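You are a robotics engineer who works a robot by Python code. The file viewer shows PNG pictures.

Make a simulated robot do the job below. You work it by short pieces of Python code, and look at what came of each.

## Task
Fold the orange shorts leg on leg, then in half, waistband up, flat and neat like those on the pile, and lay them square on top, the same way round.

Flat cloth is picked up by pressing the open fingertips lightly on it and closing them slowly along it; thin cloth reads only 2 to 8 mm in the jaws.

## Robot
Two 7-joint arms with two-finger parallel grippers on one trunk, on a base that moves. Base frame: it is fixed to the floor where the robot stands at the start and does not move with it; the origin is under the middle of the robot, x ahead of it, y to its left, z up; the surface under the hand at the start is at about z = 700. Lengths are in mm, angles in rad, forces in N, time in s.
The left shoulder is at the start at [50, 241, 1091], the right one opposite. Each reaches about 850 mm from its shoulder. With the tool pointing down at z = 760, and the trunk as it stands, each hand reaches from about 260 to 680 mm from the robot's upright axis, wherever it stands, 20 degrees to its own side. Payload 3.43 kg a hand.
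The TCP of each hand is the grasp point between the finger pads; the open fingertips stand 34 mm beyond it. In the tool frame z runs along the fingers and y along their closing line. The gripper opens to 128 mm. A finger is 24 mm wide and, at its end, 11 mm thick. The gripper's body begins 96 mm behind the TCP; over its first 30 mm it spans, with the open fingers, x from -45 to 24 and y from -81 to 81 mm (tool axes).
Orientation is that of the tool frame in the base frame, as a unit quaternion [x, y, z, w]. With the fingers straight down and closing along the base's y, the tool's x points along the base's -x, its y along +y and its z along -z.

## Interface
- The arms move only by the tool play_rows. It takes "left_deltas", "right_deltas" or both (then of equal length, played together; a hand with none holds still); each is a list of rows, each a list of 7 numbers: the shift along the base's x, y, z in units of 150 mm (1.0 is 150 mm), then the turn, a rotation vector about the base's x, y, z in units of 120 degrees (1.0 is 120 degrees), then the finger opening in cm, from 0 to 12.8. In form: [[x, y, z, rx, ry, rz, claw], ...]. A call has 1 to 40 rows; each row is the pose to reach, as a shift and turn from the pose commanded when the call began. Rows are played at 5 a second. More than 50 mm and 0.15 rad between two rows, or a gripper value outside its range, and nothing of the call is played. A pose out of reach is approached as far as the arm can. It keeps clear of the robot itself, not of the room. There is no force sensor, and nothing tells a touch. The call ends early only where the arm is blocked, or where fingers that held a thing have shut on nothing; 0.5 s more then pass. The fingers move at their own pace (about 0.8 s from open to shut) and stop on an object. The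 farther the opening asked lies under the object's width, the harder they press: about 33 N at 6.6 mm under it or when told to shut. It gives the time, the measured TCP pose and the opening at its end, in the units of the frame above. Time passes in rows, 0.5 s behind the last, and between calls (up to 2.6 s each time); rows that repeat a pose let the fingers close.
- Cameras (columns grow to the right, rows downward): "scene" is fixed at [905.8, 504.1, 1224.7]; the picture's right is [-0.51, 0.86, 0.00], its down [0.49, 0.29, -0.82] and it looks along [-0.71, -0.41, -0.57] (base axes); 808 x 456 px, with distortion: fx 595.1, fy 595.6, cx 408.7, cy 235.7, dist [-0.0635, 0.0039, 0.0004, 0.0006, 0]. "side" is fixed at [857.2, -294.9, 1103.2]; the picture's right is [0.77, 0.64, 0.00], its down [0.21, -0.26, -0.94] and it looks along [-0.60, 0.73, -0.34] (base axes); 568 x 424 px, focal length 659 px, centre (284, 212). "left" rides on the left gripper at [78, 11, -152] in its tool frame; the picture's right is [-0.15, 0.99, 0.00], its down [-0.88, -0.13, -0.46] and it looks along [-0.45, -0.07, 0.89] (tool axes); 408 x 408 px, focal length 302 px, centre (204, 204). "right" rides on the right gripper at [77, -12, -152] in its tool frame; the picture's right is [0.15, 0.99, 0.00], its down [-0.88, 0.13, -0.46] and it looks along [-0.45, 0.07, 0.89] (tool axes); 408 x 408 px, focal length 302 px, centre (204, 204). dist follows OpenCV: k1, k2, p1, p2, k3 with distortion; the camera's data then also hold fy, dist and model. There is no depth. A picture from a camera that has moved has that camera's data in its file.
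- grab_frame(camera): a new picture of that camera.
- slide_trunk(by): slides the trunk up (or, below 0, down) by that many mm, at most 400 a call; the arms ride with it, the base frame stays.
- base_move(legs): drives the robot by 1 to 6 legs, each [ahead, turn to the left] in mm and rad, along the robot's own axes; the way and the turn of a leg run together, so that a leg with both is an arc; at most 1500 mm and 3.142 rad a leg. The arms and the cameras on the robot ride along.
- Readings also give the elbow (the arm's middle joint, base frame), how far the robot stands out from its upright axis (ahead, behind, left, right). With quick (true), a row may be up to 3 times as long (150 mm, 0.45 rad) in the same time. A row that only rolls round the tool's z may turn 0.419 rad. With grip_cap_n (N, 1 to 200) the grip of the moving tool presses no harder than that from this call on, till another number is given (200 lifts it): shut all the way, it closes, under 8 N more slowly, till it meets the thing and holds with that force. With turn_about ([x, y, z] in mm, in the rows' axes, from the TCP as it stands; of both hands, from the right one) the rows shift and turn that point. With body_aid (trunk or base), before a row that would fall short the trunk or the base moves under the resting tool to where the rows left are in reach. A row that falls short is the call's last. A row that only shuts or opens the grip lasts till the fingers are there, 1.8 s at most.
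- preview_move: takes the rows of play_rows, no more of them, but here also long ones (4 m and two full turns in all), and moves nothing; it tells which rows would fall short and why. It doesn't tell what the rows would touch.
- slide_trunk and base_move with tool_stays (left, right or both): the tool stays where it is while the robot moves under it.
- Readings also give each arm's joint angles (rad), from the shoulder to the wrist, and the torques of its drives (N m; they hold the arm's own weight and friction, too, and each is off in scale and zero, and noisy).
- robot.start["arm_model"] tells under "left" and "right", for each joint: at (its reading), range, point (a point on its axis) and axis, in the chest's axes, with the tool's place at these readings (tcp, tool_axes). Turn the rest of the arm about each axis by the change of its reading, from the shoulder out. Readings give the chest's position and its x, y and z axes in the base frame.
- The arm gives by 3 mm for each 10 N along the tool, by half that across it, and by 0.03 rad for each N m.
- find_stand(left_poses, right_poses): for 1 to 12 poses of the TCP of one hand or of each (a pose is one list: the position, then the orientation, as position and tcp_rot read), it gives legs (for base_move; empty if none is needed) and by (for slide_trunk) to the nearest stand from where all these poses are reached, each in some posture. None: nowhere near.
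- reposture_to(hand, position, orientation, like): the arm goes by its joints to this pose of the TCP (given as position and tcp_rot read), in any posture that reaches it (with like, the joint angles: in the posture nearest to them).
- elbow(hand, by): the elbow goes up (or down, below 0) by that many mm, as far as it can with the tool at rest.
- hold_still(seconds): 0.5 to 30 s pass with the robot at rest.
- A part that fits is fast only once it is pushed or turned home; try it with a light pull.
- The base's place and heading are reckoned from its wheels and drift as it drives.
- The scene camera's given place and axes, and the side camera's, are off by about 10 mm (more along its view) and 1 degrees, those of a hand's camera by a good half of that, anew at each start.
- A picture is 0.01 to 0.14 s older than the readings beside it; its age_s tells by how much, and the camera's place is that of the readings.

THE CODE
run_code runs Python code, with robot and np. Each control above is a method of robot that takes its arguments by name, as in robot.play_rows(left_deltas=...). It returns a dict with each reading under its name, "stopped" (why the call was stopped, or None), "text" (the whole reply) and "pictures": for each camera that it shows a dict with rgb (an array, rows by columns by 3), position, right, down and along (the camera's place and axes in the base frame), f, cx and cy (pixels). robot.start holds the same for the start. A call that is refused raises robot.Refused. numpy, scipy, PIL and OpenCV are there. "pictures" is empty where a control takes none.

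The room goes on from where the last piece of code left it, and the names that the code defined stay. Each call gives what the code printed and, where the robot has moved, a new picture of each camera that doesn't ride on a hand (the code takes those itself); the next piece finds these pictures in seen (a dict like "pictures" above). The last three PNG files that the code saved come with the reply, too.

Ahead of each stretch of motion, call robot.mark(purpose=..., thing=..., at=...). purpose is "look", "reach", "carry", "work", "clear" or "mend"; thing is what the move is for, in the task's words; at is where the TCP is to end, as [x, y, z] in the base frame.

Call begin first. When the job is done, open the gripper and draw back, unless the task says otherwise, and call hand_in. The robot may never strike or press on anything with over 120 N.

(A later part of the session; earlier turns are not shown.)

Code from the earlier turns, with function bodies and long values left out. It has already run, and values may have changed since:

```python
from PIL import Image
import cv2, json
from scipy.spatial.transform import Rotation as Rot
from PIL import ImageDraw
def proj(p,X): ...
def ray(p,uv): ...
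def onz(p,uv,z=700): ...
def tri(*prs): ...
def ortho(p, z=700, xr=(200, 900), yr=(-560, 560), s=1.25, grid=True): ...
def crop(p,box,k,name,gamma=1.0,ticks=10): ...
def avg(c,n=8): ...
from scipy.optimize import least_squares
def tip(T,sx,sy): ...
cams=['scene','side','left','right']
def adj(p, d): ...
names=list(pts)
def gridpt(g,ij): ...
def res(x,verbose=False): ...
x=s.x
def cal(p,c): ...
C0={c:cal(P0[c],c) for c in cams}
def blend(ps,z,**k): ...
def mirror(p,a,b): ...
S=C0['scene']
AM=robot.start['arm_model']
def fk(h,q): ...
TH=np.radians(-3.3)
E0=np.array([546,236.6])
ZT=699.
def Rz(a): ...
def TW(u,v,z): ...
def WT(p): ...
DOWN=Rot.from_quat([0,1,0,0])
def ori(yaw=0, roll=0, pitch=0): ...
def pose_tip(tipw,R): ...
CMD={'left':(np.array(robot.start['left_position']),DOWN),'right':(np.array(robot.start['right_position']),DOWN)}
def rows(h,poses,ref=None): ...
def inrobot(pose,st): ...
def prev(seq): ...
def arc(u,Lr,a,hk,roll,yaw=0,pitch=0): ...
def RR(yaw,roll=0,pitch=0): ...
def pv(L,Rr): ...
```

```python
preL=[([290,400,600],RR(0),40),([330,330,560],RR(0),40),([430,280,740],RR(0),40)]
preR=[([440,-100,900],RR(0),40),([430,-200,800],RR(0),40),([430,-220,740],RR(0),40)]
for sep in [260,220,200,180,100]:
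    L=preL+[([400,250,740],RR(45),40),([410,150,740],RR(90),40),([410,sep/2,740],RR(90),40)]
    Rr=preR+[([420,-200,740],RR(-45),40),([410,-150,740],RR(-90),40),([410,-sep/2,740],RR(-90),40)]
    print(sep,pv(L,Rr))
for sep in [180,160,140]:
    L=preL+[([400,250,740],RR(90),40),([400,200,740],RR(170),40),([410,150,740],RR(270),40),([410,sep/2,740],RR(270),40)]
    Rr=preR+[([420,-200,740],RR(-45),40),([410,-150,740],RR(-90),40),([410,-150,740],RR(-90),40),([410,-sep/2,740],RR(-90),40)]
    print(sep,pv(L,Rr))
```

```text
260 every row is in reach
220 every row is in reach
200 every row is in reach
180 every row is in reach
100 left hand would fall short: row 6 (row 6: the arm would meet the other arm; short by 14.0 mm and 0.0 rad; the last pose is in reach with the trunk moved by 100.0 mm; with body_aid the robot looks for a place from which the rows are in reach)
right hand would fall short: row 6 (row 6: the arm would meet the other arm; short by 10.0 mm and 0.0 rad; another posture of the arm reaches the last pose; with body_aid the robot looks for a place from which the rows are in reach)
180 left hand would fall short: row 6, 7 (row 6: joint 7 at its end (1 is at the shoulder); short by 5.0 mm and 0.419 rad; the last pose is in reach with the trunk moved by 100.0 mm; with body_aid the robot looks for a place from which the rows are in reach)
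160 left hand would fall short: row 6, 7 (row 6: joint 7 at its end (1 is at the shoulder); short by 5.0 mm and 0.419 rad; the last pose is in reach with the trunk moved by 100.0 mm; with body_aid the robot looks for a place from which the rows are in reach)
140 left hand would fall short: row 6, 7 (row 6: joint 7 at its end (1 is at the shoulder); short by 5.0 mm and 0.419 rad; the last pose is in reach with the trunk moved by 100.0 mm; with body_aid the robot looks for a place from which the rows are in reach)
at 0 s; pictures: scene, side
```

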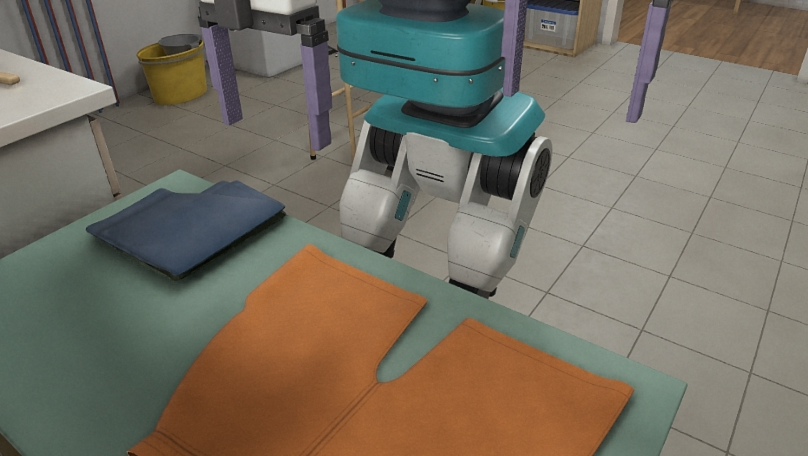

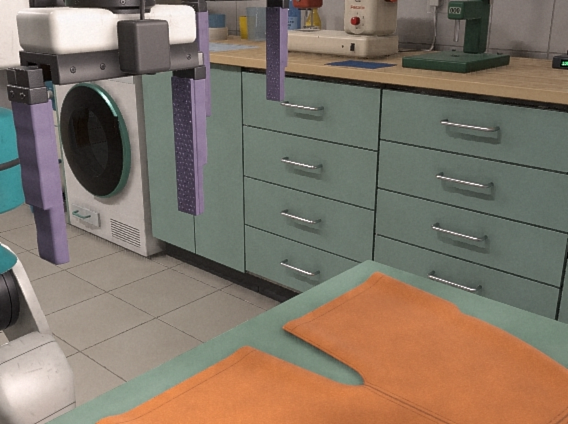

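```python
def prev(seq,pre=True):
    L=[inrobot(l[:2]+(40,),st) for st,l,r in seq]; Rr=[inrobot(r[:2]+(40,),st) for st,l,r in seq]
    if pre: L=[([290,400,620],RR(0),40),([400,330,640],RR(0),40)]+L; Rr=[([440,-50,900],RR(0),40),([440,-100,800],RR(0),40)]+Rr
    t=pv(L,Rr)
    import re
    return re.sub(r'; with body_aid[^)]*','',t)
UW,LW,UH,LH=175,130,-112,210
def seqA2(s1,h2,rollN=25,rollF=25,pf=0):
    s2=(s1[0],s1[1],h2); sm=(s1[0],s1[1],(s1[2]+h2)/2)
    return [(s1,pose_tip(TW(UH,LH,780),ori()),pose_tip(TW(UW,LW,780),ori())),
     (s1,arc(UH,LH,0,.85,0),arc(UW,LW,0,.85,0)),(s1,arc(UH,LH,45,.85,0),arc(UW,LW,45,.85,0)),(s1,arc(UH,LH,85,.85,5),arc(UW,LW,85,.85,5)),
     (sm,arc(UH,LH,85,.85,5),arc(UW,LW,85,.85,5)),(s2,arc(UH,LH,85,.85,5),arc(UW,LW,85,.85,5)),
     (s2,arc(UH,LH,135,.85,rollN*.6),arc(UW,LW,135,.85,rollF*.6,pitch=pf*.6)),(s2,arc(UH,LH,180,.85,rollN),arc(UW,LW,180,.85,rollF,pitch=pf))]
def seqA1(s1,h2,roll=35,pf=0,yr=0):
    s2=(s1[0],s1[1],h2); sm=(s1[0],s1[1],(s1[2]+h2)/2)
    return [(s1,pose_tip(TW(UW,LW,780),ori(pitch=pf)),pose_tip(TW(UH,LH,780),ori(yr))),
     (s1,arc(UW,LW,0,.85,0,pitch=pf),arc(UH,LH,0,.85,0,yr)),(s1,arc(UW,LW,30,.85,0,pitch=pf),arc(UH,LH,30,.85,0,yr)),(s1,arc(UW,LW,60,.85,0,pitch=pf),arc(UH,LH,60,.85,0,yr)),
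     (sm,arc(UW,LW,60,.85,0),arc(UH,LH,60,.85,0,yr)),(s2,arc(UW,LW,60,.85,0),arc(UH,LH,60,.85,0,yr)),
     (s2,arc(UW,LW,120,.85,roll*.6),arc(UH,LH,120,.85,roll*.6,yr)),(s2,arc(UW,LW,180,.85,roll),arc(UH,LH,180,.85,roll,yr))]
for s1,h2 in [((150,150,30),-10),((150,110,35),-10),((140,80,35),-5),((160,120,30),0),((165,150,25),-15)]:
    print('A2',s1,h2,prev(seqA2(s1,h2)))
for s1,h2 in [((150,320,0),-40),((150,290,5),-40),((140,350,-5),-40),((160,270,10),-35)]:
    print('A1',s1,h2,prev(seqA1(s1,h2)))
```

```text
A2 (150, 150, 30) -10 left hand would fall short: row 10 (row 10: the arm would meet the robot's body; short by 24.0 mm and 0.035 rad; no clear posture reaches the last pose from here; it does with the tool turned by [-0.262, -0.035, 0.0] rad about the base axes)
right hand would fall short: row 8, 9 (row 8: the arm would meet the robot's body; short by 87.0 mm and 0.157 rad; another posture of the arm reaches the last pose)
A2 (150, 110, 35) -10 right hand would fall short: row 8, 9 (row 8: the arm would meet the robot's body; short by 133.0 mm and 0.227 rad; another posture of the arm reaches the last pose)
A2 (140, 80, 35) -5 right hand would fall short: row 4, 8, 9 (row 4: the arm is stretched; short by 20.0 mm and 0.0 rad; another posture of the arm reaches the last pose)
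A2 (160, 120, 30) 0 left hand would fall short: row 10 (row 10: the arm would meet the robot's body; short by 60.0 mm and 0.07 rad; no clear posture reaches the last pose from here; it does with the tool turned by [-0.262, 0.017, 0.0] rad about the base axes)
right hand would fall short: row 8 (row 8: the arm would meet the robot's body; short by 19.0 mm and 0.035 rad; another posture of the arm reaches the last pose)
A2 (165, 150, 25) -15 left hand would fall short: row 8, 9, 10 (row 8: the arm would meet the robot's body; short by 32.0 mm and 0.105 rad; another posture of the arm reaches the last pose)
right hand would fall short: row 8, 9 (row 8: the arm would meet the robot's body; short by 114.0 mm and 0.209 rad; another posture of the arm reaches the last pose)
A1 (150, 320, 0) -40 left hand would fall short: row 10 (row 10: the arm is stretched; short by 51.0 mm and 0.105 rad; no clear posture reaches the last pose from here; it does with the base 100.0 mm ahead and 0.0 to the left; it does with the tool turned by [-0.419, -0.314, 0.0] rad about the base axes)
right hand would fall short: row 8, 9 (row 8: the arm would meet the robot's body; short by 62.0 mm and 0.209 rad; another posture of the arm reaches the last pose)
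A1 (150, 290, 5) -40 left hand would fall short: row 3, 10 (row 3: the arm would meet the other arm; short by 15.0 mm and 0.0 rad; no clear posture reaches the last pose from here; it does with the base 100.0 mm ahead and 0.0 to the left; it does with the tool turned by [-0.419, -0.314, 0.0] rad about the base axes)
right hand would fall short: row 3, 4, 8, 9 (row 3: the arm would meet the other arm; short by 10.0 mm and 0.0 rad; another posture of the arm reaches the last pose)
A1 (140, 350, -5) -40 left hand would fall short: row 10 (row 10: the arm is stretched; short by 84.0 mm and 0.157 rad; no clear posture reaches the last pose from here; it does with the base 300.0 mm ahead and 0.0 to the left)
right hand would fall short: row 8, 10 (row 8: the arm would meet the robot's body; short by 37.0 mm and 0.122 rad; another posture of the arm reaches the last pose)
A1 (160, 270, 10) -35 left hand would fall short: row 3, 10 (row 3: the arm would meet the other arm; short by 29.0 mm and 0.017 rad; no clear posture reaches the last pose from here; it does with the base 300.0 mm ahead and 0.0 to the left; it does with the tool turned by [-0.454, -0.279, 0.0] rad about the base axes)
right hand would fall short: row 3, 4, 8, 9 (row 3: the arm would meet the other arm; short by 10.0 mm and 0.0 rad; another posture of the arm reaches the last pose)
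at 0 s; pictures: scene, side
```

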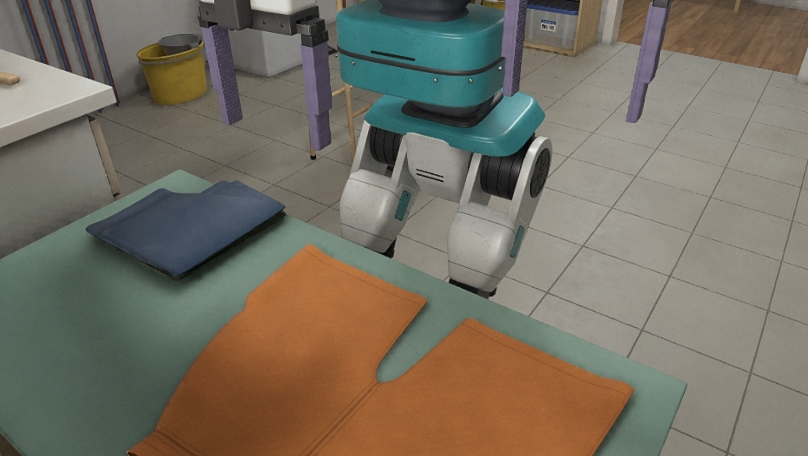

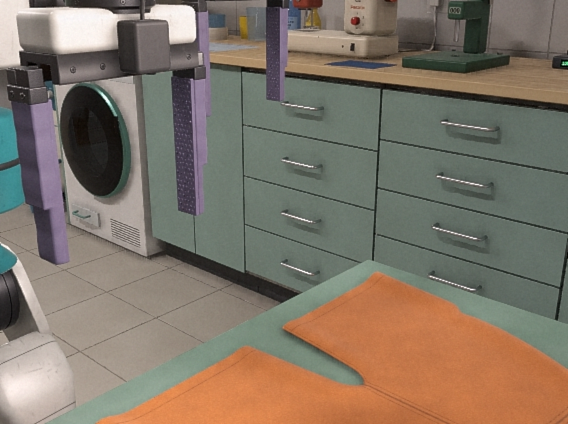

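```python
print(WT([548,-83]),WT([342.4,-72.4]))
def T(u,v,z,yaw=0,roll=0,pitch=0): return pose_tip(TW(u,v,z),ori(yaw,roll,pitch))
def ride(pose,s1,s2):
    p,R=inrobot(pose,s1); Q=Rz(np.radians(s2[2])); return (Q.apply(p)+[s2[0],s2[1],0],Q*R)
def plan(s1,s2):
    sm=tuple((np.array(s1)+s2)/2)
    Lm=T(-78,-55,835,0,0); Rup=T(150,-170,800,-20,15)
    q=[(s1,T(-118,210,780),T(182,128,780)),(s1,T(-118,210,699),T(182,128,699)),
       (s1,T(-116,140,830),T(182,85,780)),(s1,T(-105,30,870),T(182,0,815,0,12)),(s1,T(-88,-30,855),T(182,-85,775,0,25)),(s1,Lm,T(182,-128,712,0,35)),(s1,Lm,Rup),
       (sm,Lm,ride(Rup,s1,sm)),(s2,Lm,ride(Rup,s1,s2)),(s2,T(-105,-150,790,0,22),ride(Rup,s1,s2)),(s2,T(-118,-210,712,0,35),ride(Rup,s1,s2)),
       (s2,T(-110,-225,780,10,20),ride(Rup,s1,s2)),(s2,T(22,-18,770,90),T(22,-197,770,-90)),(s2,T(22,-18,700,90),T(22,-197,700,-90)),
       (s2,T(22,-18,900,90),T(22,-197,900,-90)),(s2,T(15,-290,900,45,-15),T(-112,-417,900,-135,-15)),(s2,T(2,-560,870,0,-40),T(-177,-560,870,-180,-40)),
       (s2,T(2,-440,820,0,-45),T(-177,-440,820,-180,-45)),(s2,T(2,-340,738,0,-48),T(-177,-340,738,-180,-48)),(s2,T(2,-290,760,0,-48),T(-177,-290,760,-180,-48))]
    return q
for s1,s2 in [((150,125,32),(69,122,-28)),((150,125,32),(80,125,-35)),((150,135,30),(70,140,-35))]:
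    q=plan(s1,s2)
    print(s1,s2,'\n',prev(q[:11]),'\n',prev(q[10:]))
```

```text
[  20.39414665 -318.95491654] [-185.47510953 -320.20765722]
(150, 125, 32) (69, 122, -28) 
 every row is in reach 
 right hand would fall short: row 5, 6, 7, 12 (row 5: the arm would meet the robot's body; short by 13.0 mm and 0.0 rad; no clear posture reaches the last pose from here; it does with the tool turned by [0.244, 0.105, 0.0] rad about the base axes)
(150, 125, 32) (80, 125, -35) 
 every row is in reach 
 right hand would fall short: row 5, 6, 7, 8, 11, 12 (row 5: the arm would meet the robot's body; short by 45.0 mm and 0.017 rad; no clear posture reaches the last pose from here; it does with the tool turned by [0.227, 0.14, 0.0] rad about the base axes)
(150, 135, 30) (70, 140, -35) 
 every row is in reach 
 right hand would fall short: row 5, 6, 7, 8, 11, 12 (row 5: the arm would meet the robot's body; short by 43.0 mm and 0.017 rad; no clear posture reaches the last pose from here; it does with the tool turned by [0.227, 0.14, 0.0] rad about the base axes)
at 0 s; pictures: scene, side
```

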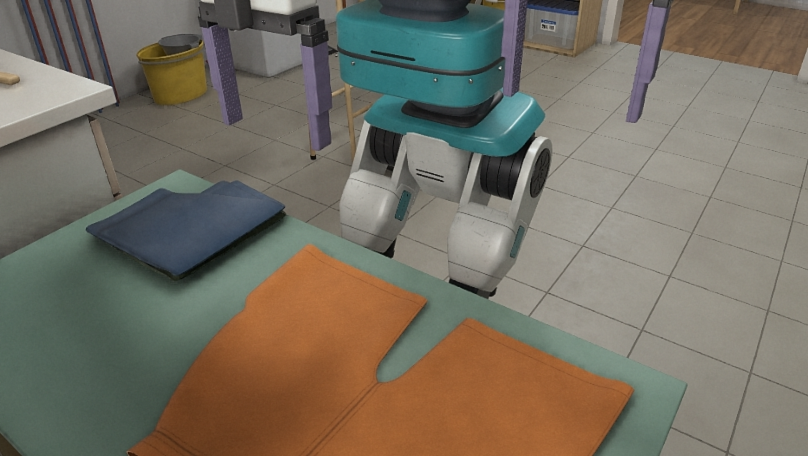

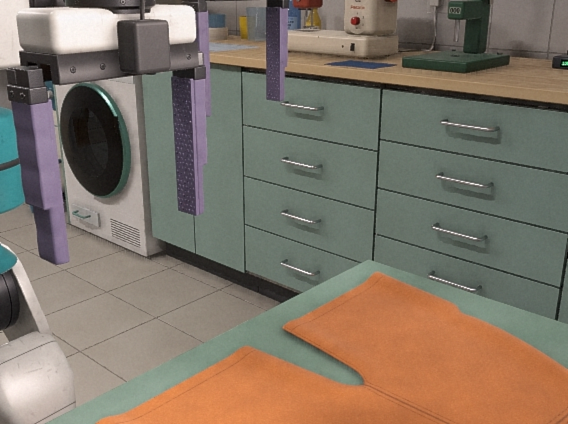

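```python
for s1,s2 in [((150,125,32),(70,116,-20)),((150,125,32),(80,118,-22)),((150,125,32),(50,114,-22))]:
    q=plan(s1,s2)
    print(s1,s2,'\n',prev(q[:11]),'\n',prev(q[10:]))
def ik(h,pose,q0,w=0.002):
    p,R=pose[:2]; q0=np.array(q0,float); rg=np.array(AM[h]['range'])
    def f(q):
        t,M,_,_=fk(h,q); return np.r_[(t+[0,0,1091.1]-p)/100,(Rot.from_matrix(M)*R.inv()).as_rotvec()*3,w*(q-q0)]
    s=least_squares(f,np.clip(q0,rg[:,0]+.01,rg[:,1]-.01),bounds=(rg[:,0],rg[:,1])); return s.x,np.abs(s.fun[:6]).max()
s1=(150,125,32)
hov=inrobot(T(-118,210,790),s1); print(hov[0])
qa=np.array(robot.start['left_joint angles'])
for seed in [[1.2,.7,-1.1,1.6,-1.2,1.5,-2.6],[1.2,.7,1.1,1.6,-1.2,1.5,-2.6],[0.8,1.0,1.2,1.6,-1.2,1.5,-2.6],[1.5,.7,1.5,1.6,-1.4,1.5,-2.6]]:
    q,e=ik('left',hov,seed); el=fk('left',q)[2][3]
    path=np.array([fk('left',qa+(q-qa)*t)[0]+[0,0,1091] for t in np.linspace(0,1,7)])
    print(q.round(2),round(e,4),el.round(),path.round().tolist())
```

```text
(150, 125, 32) (70, 116, -20) 
 every row is in reach 
 right hand would fall short: row 12 (row 12: the arm would meet the robot's body; short by 8.0 mm and 0.0 rad; the last pose is in reach with the trunk moved by -100.0 mm)
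(150, 125, 32) (80, 118, -22) 
 every row is in reach 
 right hand would fall short: row 12 (row 12: the arm would meet the robot's body; short by 18.0 mm and 0.0 rad; no clear posture reaches the last pose from here; it does with the base -100.0 mm ahead and 0.0 to the left; it does with the tool turned by [0.244, 0.087, 0.0] rad about the base axes)
(150, 125, 32) (50, 114, -22) 
 every row is in reach 
 right hand would fall short: row 6, 12 (row 6: the arm would meet the robot's body; short by 28.0 mm and 0.0 rad; no clear posture reaches the last pose from here; it does with the tool turned by [0.244, 0.087, 0.0] rad about the base axes)
[420.01190146 124.37023249 824.        ]
[ 1.33  0.61 -1.39  1.89 -1.74  1.68 -2.5 ] 0.0 [309. 402. -59.] [[291.0, 331.0, 990.0], [310.0, 350.0, 960.0], [333.0, 337.0, 919.0], [359.0, 295.0, 880.0], [383.0, 235.0, 850.0], [402.0, 173.0, 832.0], [420.0, 124.0, 824.0]]
[ 0.97  0.47 -0.94  1.89 -2.01  2.01 -2.61] 0.0 [ 290.  368. -150.] [[291.0, 331.0, 990.0], [310.0, 358.0, 959.0], [331.0, 357.0, 915.0], [356.0, 326.0, 870.0], [381.0, 270.0, 836.0], [404.0, 200.0, 820.0], [420.0, 124.0, 824.0]]
[ 0.97  0.47 -0.94  1.89 -2.01  2.01 -2.61] 0.0 [ 290.  368. -150.] [[291.0, 331.0, 990.0], [310.0, 358.0, 959.0], [331.0, 357.0, 915.0], [356.0, 326.0, 870.0], [381.0, 270.0, 836.0], [404.0, 200.0, 820.0], [420.0, 124.0, 824.0]]
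[ 0.97  0.47 -0.94  1.89 -2.01  2.01 -2.61] 0.0 [ 290.  368. -150.] [[291.0, 331.0, 990.0], [310.0, 358.0, 959.0], [331.0, 357.0, 915.0], [356.0, 326.0, 870.0], [381.0, 270.0, 836.0], [404.0, 200.0, 820.0], [420.0, 124.0, 824.0]]
at 0 s; pictures: scene, side
```

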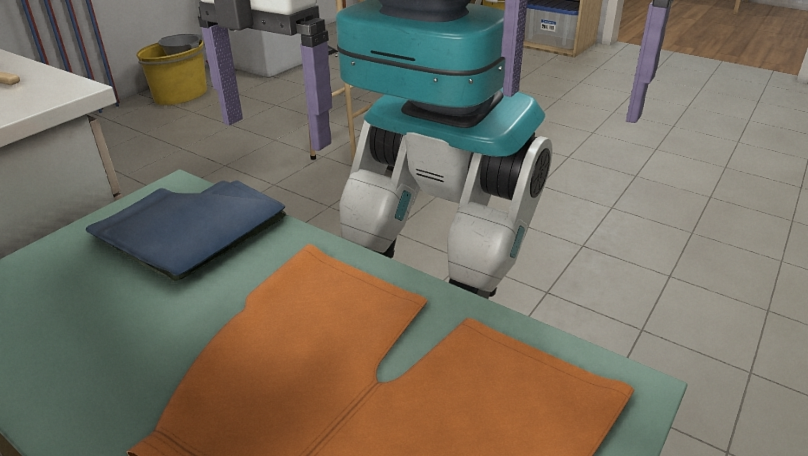

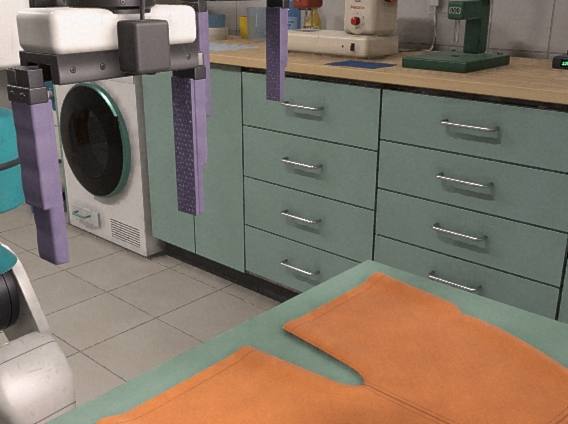

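```python
robot.mark(purpose='reach',thing='orange shorts',at=[450,450,824])
r=robot.base_move(legs=[[0,float(np.radians(40.5))],[196,float(np.radians(-7.5))]])
print(r['text'])
```

```text
time: 7.8
left_position: [204.0, 552.0, 990.2]
left_tcp_rot: [-0.292, 0.956, 0.0, 0.0]
left_opening: 128.0
left_joint angles: [0.103, 2.032, 0.225, 2.283, -1.011, 1.508, -2.419]
left_joint torques: [3.47, 6.52, 3.29, -3.37, -0.02, 0.0, 0.04]
left_elbow: [-96.0, 574.0, 1234.0]
right_position: [496.6, 383.9, 945.7]
right_tcp_rot: [-0.292, 0.956, 0.0, 0.0]
right_opening: 128.0
right_joint angles: [1.827, 0.12, -1.607, 1.456, -1.316, 1.595, -1.808]
right_joint torques: [17.17, 1.31, 7.17, -2.28, 0.11, 0.07, -0.02]
right_elbow: [583.0, 96.0, 1169.0]
trunk travel left (down, up): [-262.0, 139.0]
robot x, y, heading: [149.4, 114.1, 0.593]
stands out: [480.0, 280.0, 590.0, 310.0]
chest position: [147.9, 114.9, 1091.1]
chest axes: [[0.8291, 0.5592, 0.0], [-0.5592, 0.8291, 0.0], [0.0, 0.0, 1.0]]
stopped in leg 2: the robot was blocked (the scanner: something stands in the base's way); the commanded pose is now the measured one
at 8 s; pictures: scene, side
```

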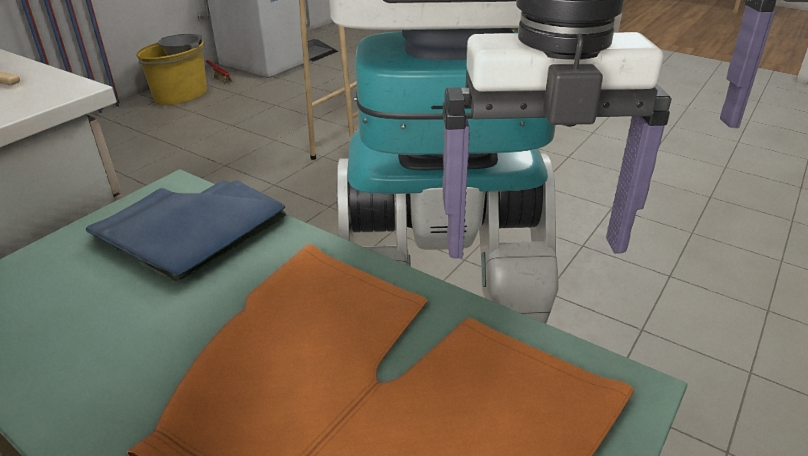

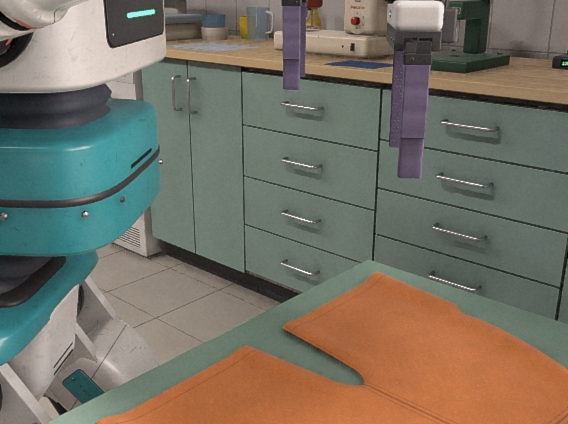

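```python
LAST=r
def sync(r):
    for h in('left','right'): CMD[h]=(np.array(r[h+'_position'],float),Rot.from_quat(r[h+'_tcp_rot']))
sync(r)
def snap(n=4): return {c:cal(avg(c,n),c) for c in cams}
C1=snap()
def tips(r,h):
    p=np.array(r[h+'_position']);R=Rot.from_quat(r[h+'_tcp_rot']);g=r[h+'_opening']/2+.8
    return np.array([p+R.apply([sx*11.3,sy*g,34]) for sy in(-1,1) for sx in(-1,1)])
def overlay(p,box,k,W,name=None,gamma=.9):
    im=crop(p,box,k,None,gamma); dr=ImageDraw.Draw(im)
    for uv in proj(p,W)[0]:
        x,y=(uv[0]-box[0]+.5)*k,(uv[1]-box[1]+.5)*k; dr.ellipse([x-2,y-2,x+2,y+2],fill=(255,0,0))
    if name: im.save(name)
    return im
W=np.r_[tips(r,'left'),tips(r,'right')]
a=overlay(C1['scene'],(430,90,770,280),4,W); b=overlay(C1['side'],(260,60,450,200),4,W)
im=Image.new('RGB',(1360,1320)); im.paste(a,(0,0)); im.paste(b,(0,760)); im.save('a.png')
ortho(C1['right'],703,xr=(280,860),yr=(-100,600),s=1.6).save('o2.png')
ortho(C1['left'],703,xr=(280,860),yr=(-100,600),s=1.6).save('o3.png')
```

```text
at 8 s; pictures: a.png, o2.png, o3.png
```

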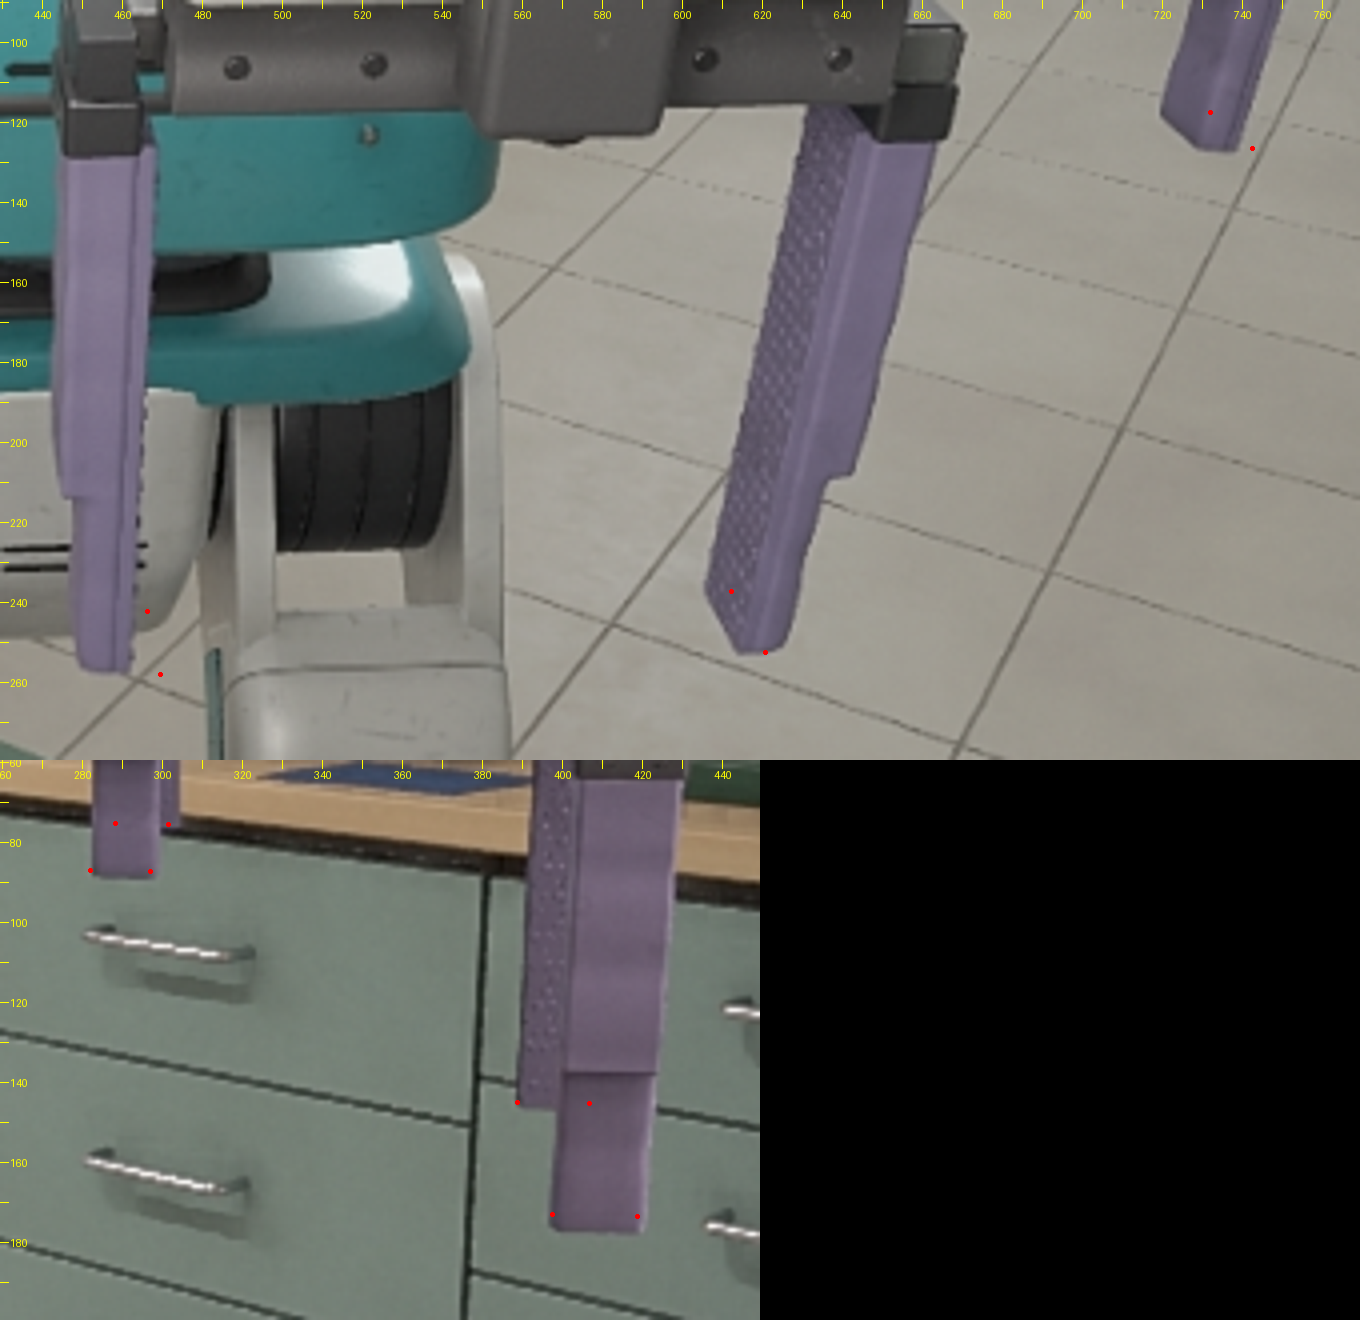

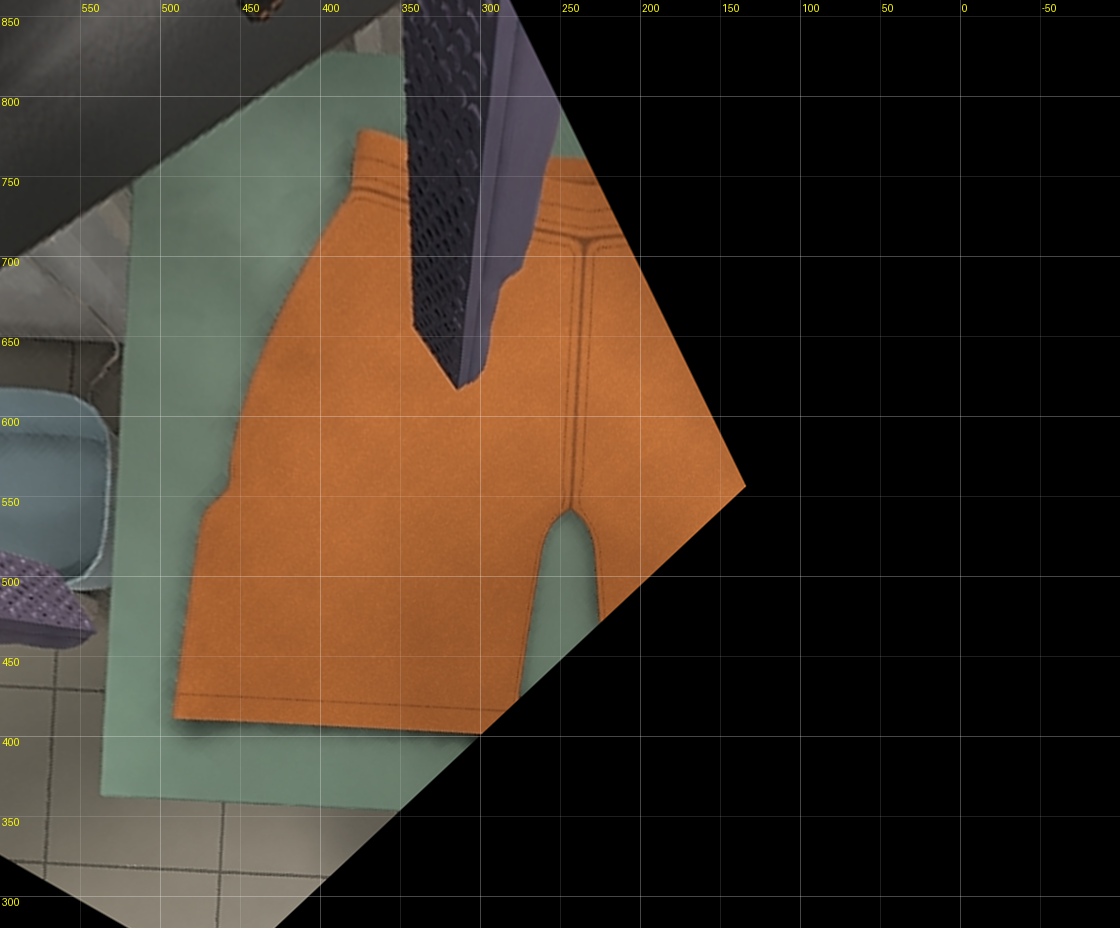

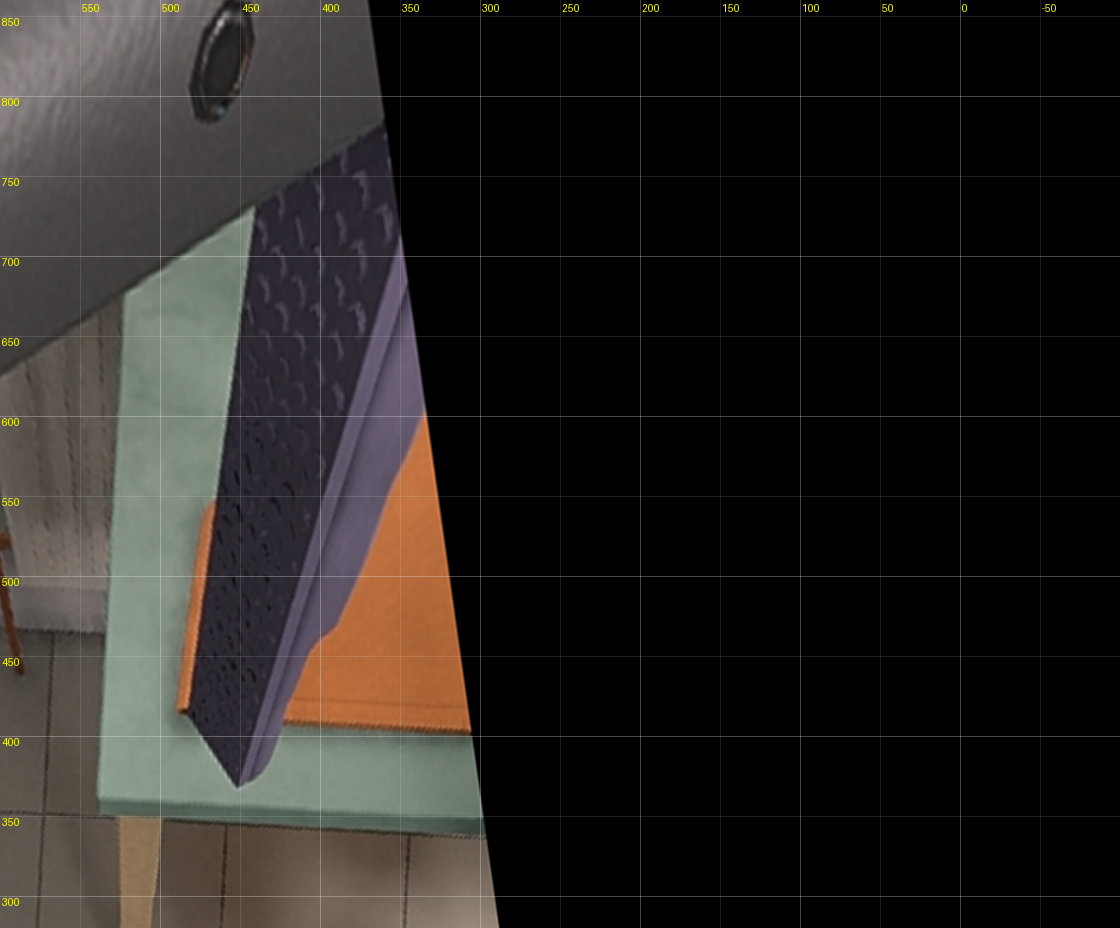

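```python
OD=np.zeros(3)   # world = Rz(OD[2])*(told-c)+c+OD[:2]
CC=np.array([500,200,0.])
def toW(p,od=None):
    od=OD if od is None else od; return Rz(od[2]).apply(np.asarray(p,float)-CC)+CC+[od[0],od[1],0]
def toT(p): return Rz(-OD[2]).apply(np.asarray(p,float)-CC-[OD[0],OD[1],0])+CC
def camW(p,od=None):
    od=OD if od is None else od; q=dict(p); q['position']=toW(p['position'],od)
    for k in('right','down','along'): q[k]=Rz(od[2]).apply(p[k])
    return q
XW=dict(zip(names,x[28:-4].reshape(-1,3)))
tl,tr=tips(r,'left'),tips(r,'right')
fx=[('scene',tr[3],(605.5,237)),('scene',tr[2],(614.3,252.8)),('scene',tr[0],(462,257.5)),('scene',tl[0],(739,127)),('side',tr[3],(389,145.8)),('side',tl[2],(304.5,76))]
hx=[('right',XW[n],proj(C1['right'],[860-b/1.6,600-a/1.6,703])[0]) for n,a,b in[('E',570,508),('D',174,719),('T1',101,795),('NL',229,487)]]+[('left',XW['T1'],proj(C1['left'],[860-798/1.6,600-98/1.6,703])[0])]
def f(od): return np.concatenate([proj(C1[c],toW(X,od))[0]-uv for c,X,uv in fx]+[proj(camW(C1[c],od),X)[0]-uv for c,X,uv in hx])
s=least_squares(f,np.zeros(3),x_scale=[1,1,.002],loss='soft_l1'); OD=s.x; print(OD,s.fun.round(1))
def orthoT(p,z=703,ur=(-200,280),vr=(-300,300),s=2.2,gamma=.85):
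    us=np.arange(ur[1],ur[0],-1/s); vs=np.arange(vr[1],vr[0],-1/s); V,U=np.meshgrid(vs,us)
    c,sn=np.cos(TH),np.sin(TH); W=np.stack([E0[0]+c*U-sn*V,E0[1]+sn*U+c*V,np.full_like(U,z)],-1)
    uv,zz=proj(p,W); d=W-p['position']; uv[(d@p['along'])/np.linalg.norm(d,axis=-1)<.6]=-1
    im=cv2.remap(np.ascontiguousarray(p['rgb']),uv[...,0].astype(np.float32),uv[...,1].astype(np.float32),cv2.INTER_CUBIC)
    im=Image.fromarray(((im/255.)**gamma*255).astype(np.uint8)); dr=ImageDraw.Draw(im,'RGBA')
    for u in range(int(np.ceil(ur[0]/50)*50),ur[1],50):
        y=(ur[1]-u)*s; dr.line([(0,y),(im.width,y)],fill=(255,255,255,60)); dr.text((2,y),str(u),fill=(255,255,0,255))
    for v in range(int(np.ceil(vr[0]/50)*50),vr[1],50):
        xx=(vr[1]-v)*s; dr.line([(xx,0),(xx,im.height)],fill=(255,255,255,60)); dr.text((xx+2,2),str(v),fill=(255,255,0,255))
    return im
orthoT(camW(C1['right'])).save('o1.png'); orthoT(C1['scene']).save('o2.png')
for n in XW: print(n,WT(XW[n]).round(1))
```

```text
[ 1.16972412 -5.74773528 -0.01107457] [-0.1  0.7 -0.9  0.3 -0.4 -0.   0.1  0.6  0.3  0.4 -0.9  0.1 -1.4  0.6
  0.2 -0.5 -1.1  0.4 -0.6 -0.4 -0.1 -0.1]
A [-145.3 -237.8]
B [-144.7  -29.1]
C [-143.7   29.9]
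D [-145.4  240.2]
E [-0.1 -0. ]
T1 [-194.3  287.1]
NL [  0.8 212.5]
NR [   0.6 -213.9]
at 8 s; pictures: o1.png, o2.png
```

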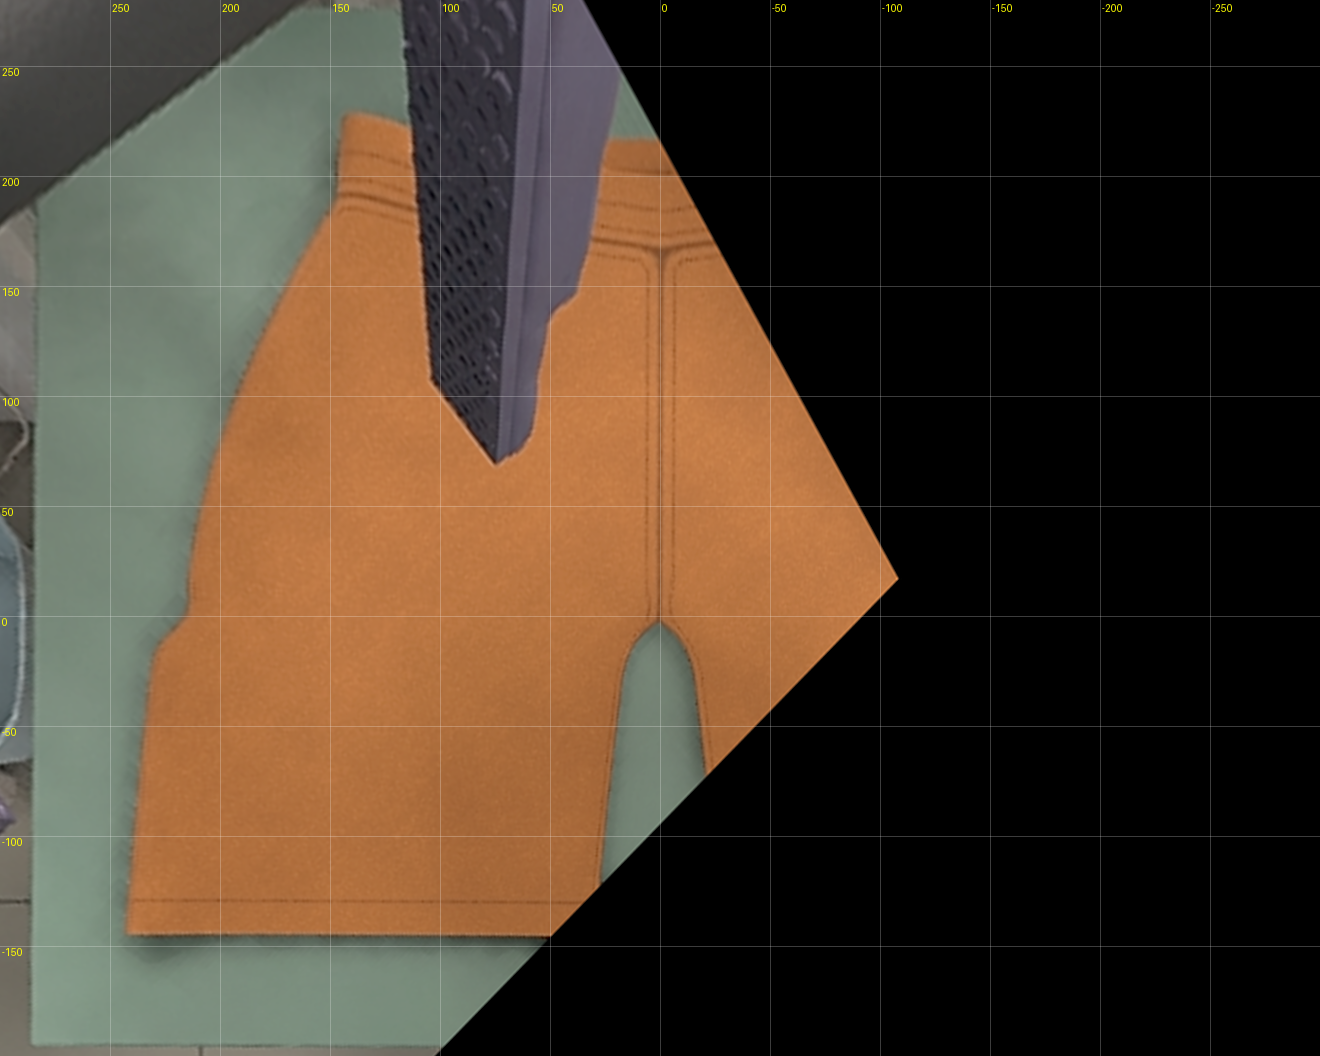

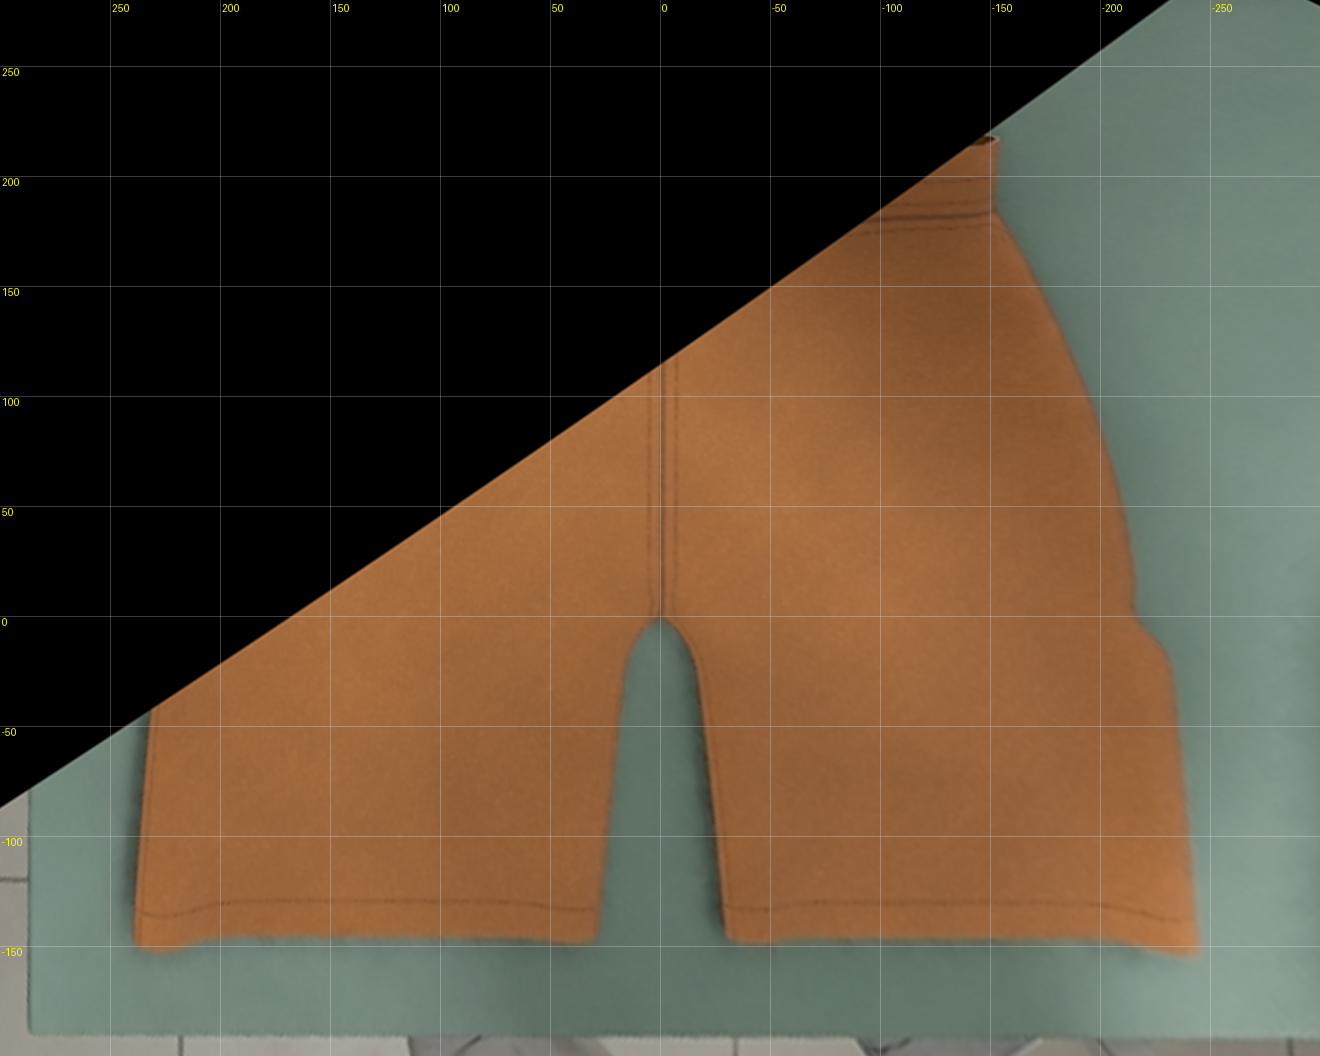

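```python
from scipy.interpolate import PchipInterpolator, CubicSpline
from scipy.spatial.transform import RotationSpline, Slerp
GR={'left':128.,'right':128.}
def told(pose): return (toT(pose[0]),Rz(-OD[2])*pose[1])
def K(u,v,z,g,yaw=0,roll=0,pitch=0): return told(T(u,v,z,yaw,roll,pitch))+(g,)
def path(h,keys,ns,ease=True):
    # keys: told poses with opening; ns: rows per stretch. Smooth spline through the keys
    ks=[CMD[h]+(GR[h],)]+list(keys); t=np.r_[0,np.cumsum(ns)].astype(float); N=int(t[-1])
    tips_=np.array([k[0]+k[1].apply([0,0,34]) for k in ks]); g=np.array([k[2] for k in ks],float)
    rv=[np.zeros(3)]; Rm=ks[len(ks)//2][1]
    rv=np.array([(k[1]*Rm.inv()).as_rotvec() for k in ks])
    Y=np.c_[tips_,rv,g]
    if ease: tt=np.r_[-1,t,t[-1]+1]; Y=np.r_[Y[:1],Y,Y[-1:]]
    else: tt=t
    y=PchipInterpolator(tt,Y)(np.arange(1,N+1)); out=[]
    for a in y:
        R=Rot.from_rotvec(a[3:6])*Rm; out.append((a[:3]-R.apply([0,0,34]),R,float(np.clip(a[6],0,128))))
    return out
def chk(h,ps):
    q=[CMD[h]]+[p[:2] for p in ps]
    return round(max(np.linalg.norm(a[0]-b[0]) for a,b in zip(q,q[1:])),1),round(max((a[1]*b[1].inv()).magnitude() for a,b in zip(q,q[1:])),3)
def state(r):
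    for h in('left','right'):
        R=Rz(OD[2])*Rot.from_quat(r[h+'_tcp_rot']); tp=toW(r[h+'_position'])+R.apply([0,0,34])
        print(h,'tip uvz',np.r_[WT(tp),tp[2]].round(1),'open',r[h+'_opening'],'err',(np.array(r[h+'_position'])-CMD[h][0]).round(1),'q',r[h+'_joint angles'],'tq',r[h+'_joint torques'])
    print('t',r['time'],'chest',r['chest position'],'stopped',r['stopped'])
def play(L=None,R=None,dry=False,**kw):
    global LAST
    a={}
    if L is not None: a['left_deltas']=rows('left',L)
    if R is not None: a['right_deltas']=rows('right',R)
    pvw=robot.preview_move(**a)['text']
    if dry or 'every row' not in pvw:
        print('PREVIEW',pvw,[chk(h,p) for h,p in(('left',L),('right',R)) if p]); return None
    r=robot.play_rows(**a,**kw); LAST=r
    for h,p in(('left',L),('right',R)):
        if p: CMD[h]=p[-1][:2]; GR[h]=p[-1][2]
    state(r)
    if r['stopped']: print(r['text']); sync(r)
    return r
G0=42
kR=K(185,120,750,G0)
robot.mark(purpose='reach',thing='orange shorts, waist corner',at=[float(v) for v in K(185,120,699,G0)[0]])
pR=path('right',[K(120,130,830,70,-0,0,0),kR],[6,5])
print(chk('right',pR))
r=play(R=pR)
if r:
    hov=K(-122,211,790,128); st=(r['chest position'][0],r['chest position'][1],np.degrees(r['robot x, y, heading'][2]))
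    q,e=ik('left',inrobot(hov,st),[1.45,.6,-1.5,1.8,-1.6,1.6,-2.5]); print(q.round(2),e)
    robot.mark(purpose='reach',thing='orange shorts, hem corner',at=[float(v) for v in K(-122,211,699,G0)[0]])
    r=robot.reposture_to(hand='left',position=[float(v) for v in hov[0]],orientation=[float(v) for v in hov[1].as_quat()],like=[float(v) for v in q])
    CMD['left']=hov[:2]; LAST=r; state(r)
    C2=snap()
    a=crop(C2['left'],(0,0,408,408),2,None); b=crop(C2['right'],(0,0,408,408),2,None)
    im=Image.new('RGB',(1632,816)); im.paste(a,(0,0)); im.paste(b,(816,0)); im.save('a.png')
```

```text
(np.float64(43.3), 0.154)
Traceback (most recent call last):
  File "code21", line 47, in <module>
    r=play(R=pR)
  File "code21", line 36, in play
    r=robot.play_rows(**a,**kw); LAST=r
Refused: row 3 steps farther than a row can; nothing moved
at 8 s; pictures: scene, side
```

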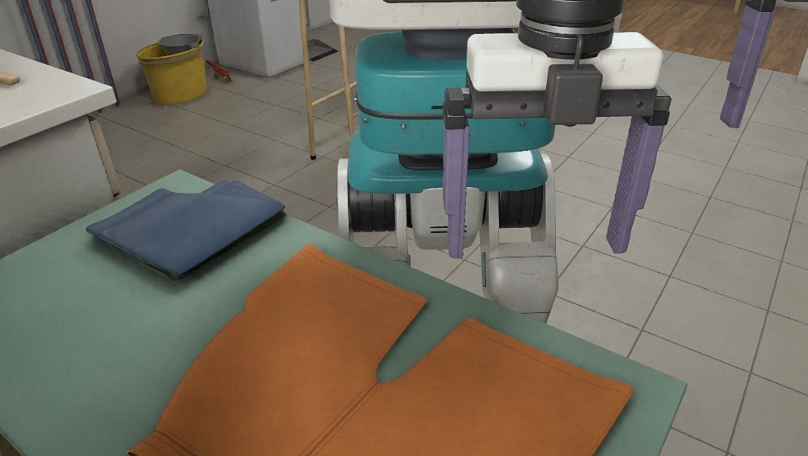

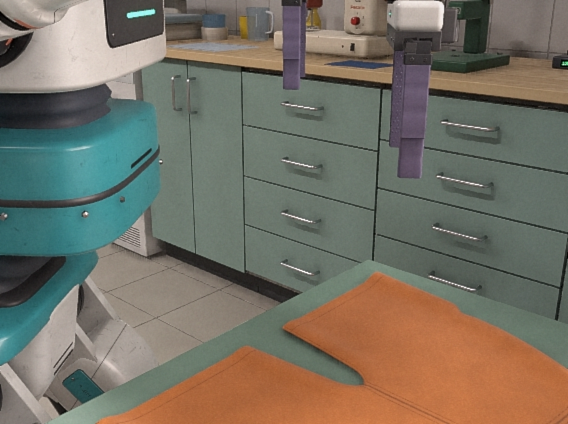

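```python
pR=path('right',[K(120,130,830,70,10),kR],[6,5])
print(chk('right',pR))
r=play(R=pR)
if r:
    hov=K(-122,211,790,128); st=(r['chest position'][0],r['chest position'][1],np.degrees(r['robot x, y, heading'][2]))
    q,e=ik('left',inrobot(hov,st),[1.45,.6,-1.5,1.8,-1.6,1.6,-2.5]); print(q.round(2),e)
    robot.mark(purpose='reach',thing='orange shorts, hem corner',at=[float(v) for v in K(-122,211,699,G0)[0]])
    r=robot.reposture_to(hand='left',position=[float(v) for v in hov[0]],orientation=[float(v) for v in hov[1].as_quat()],like=[float(v) for v in q])
    CMD['left']=hov[:2]; LAST=r; state(r)
    C2=snap()
    def hands(C,name='a.png',k=2,gamma=.9):
        a=crop(C['left'],(0,0,408,408),k,None,gamma); b=crop(C['right'],(0,0,408,408),k,None,gamma)
        im=Image.new('RGB',(816*k,408*k)); im.paste(a,(0,0)); im.paste(b,(408*k,0)); im.save(name)
    hands(C2)
```

```text
(np.float64(43.3), 0.105)
left tip uvz [-354.4  293.   956.2] open 128.0 err [0. 0. 0.] q [0.103, 2.032, 0.225, 2.283, -1.011, 1.508, -2.419] tq [3.12, 6.28, 3.56, -3.47, 0.0, -0.04, 0.01]
right tip uvz [184.6 120.2 749.8] open 43.7 err [-0.2  0.2 -0.2] q [1.508, 0.152, -1.751, 0.707, -1.463, 1.403, -1.948] tq [21.97, 0.85, 4.58, -1.26, 0.01, -0.03, -0.01]
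t 10.5 chest [147.9, 114.9, 1091.1] stopped None
[ 1.45  0.62 -1.52  1.86 -1.67  1.58 -2.54] 1.5450332866952763e-07
left tip uvz [-121.6  211.1  789.8] open 128.0 err [ 0.5  0.1 -0.2] q [1.45, 0.616, -1.524, 1.857, -1.67, 1.576, -2.545] tq [9.46, 0.32, 4.99, 1.0, -0.08, -0.02, 0.08]
right tip uvz [184.9 119.9 749.9] open 43.7 err [-0.  -0.1 -0.1] q [1.51, 0.154, -1.751, 0.71, -1.464, 1.403, -1.946] tq [22.3, 0.71, 4.86, -1.44, 0.14, 0.03, -0.06]
t 13.8 chest [147.9, 114.9, 1091.1] stopped None
at 14 s; pictures: scene, side, a.png
```

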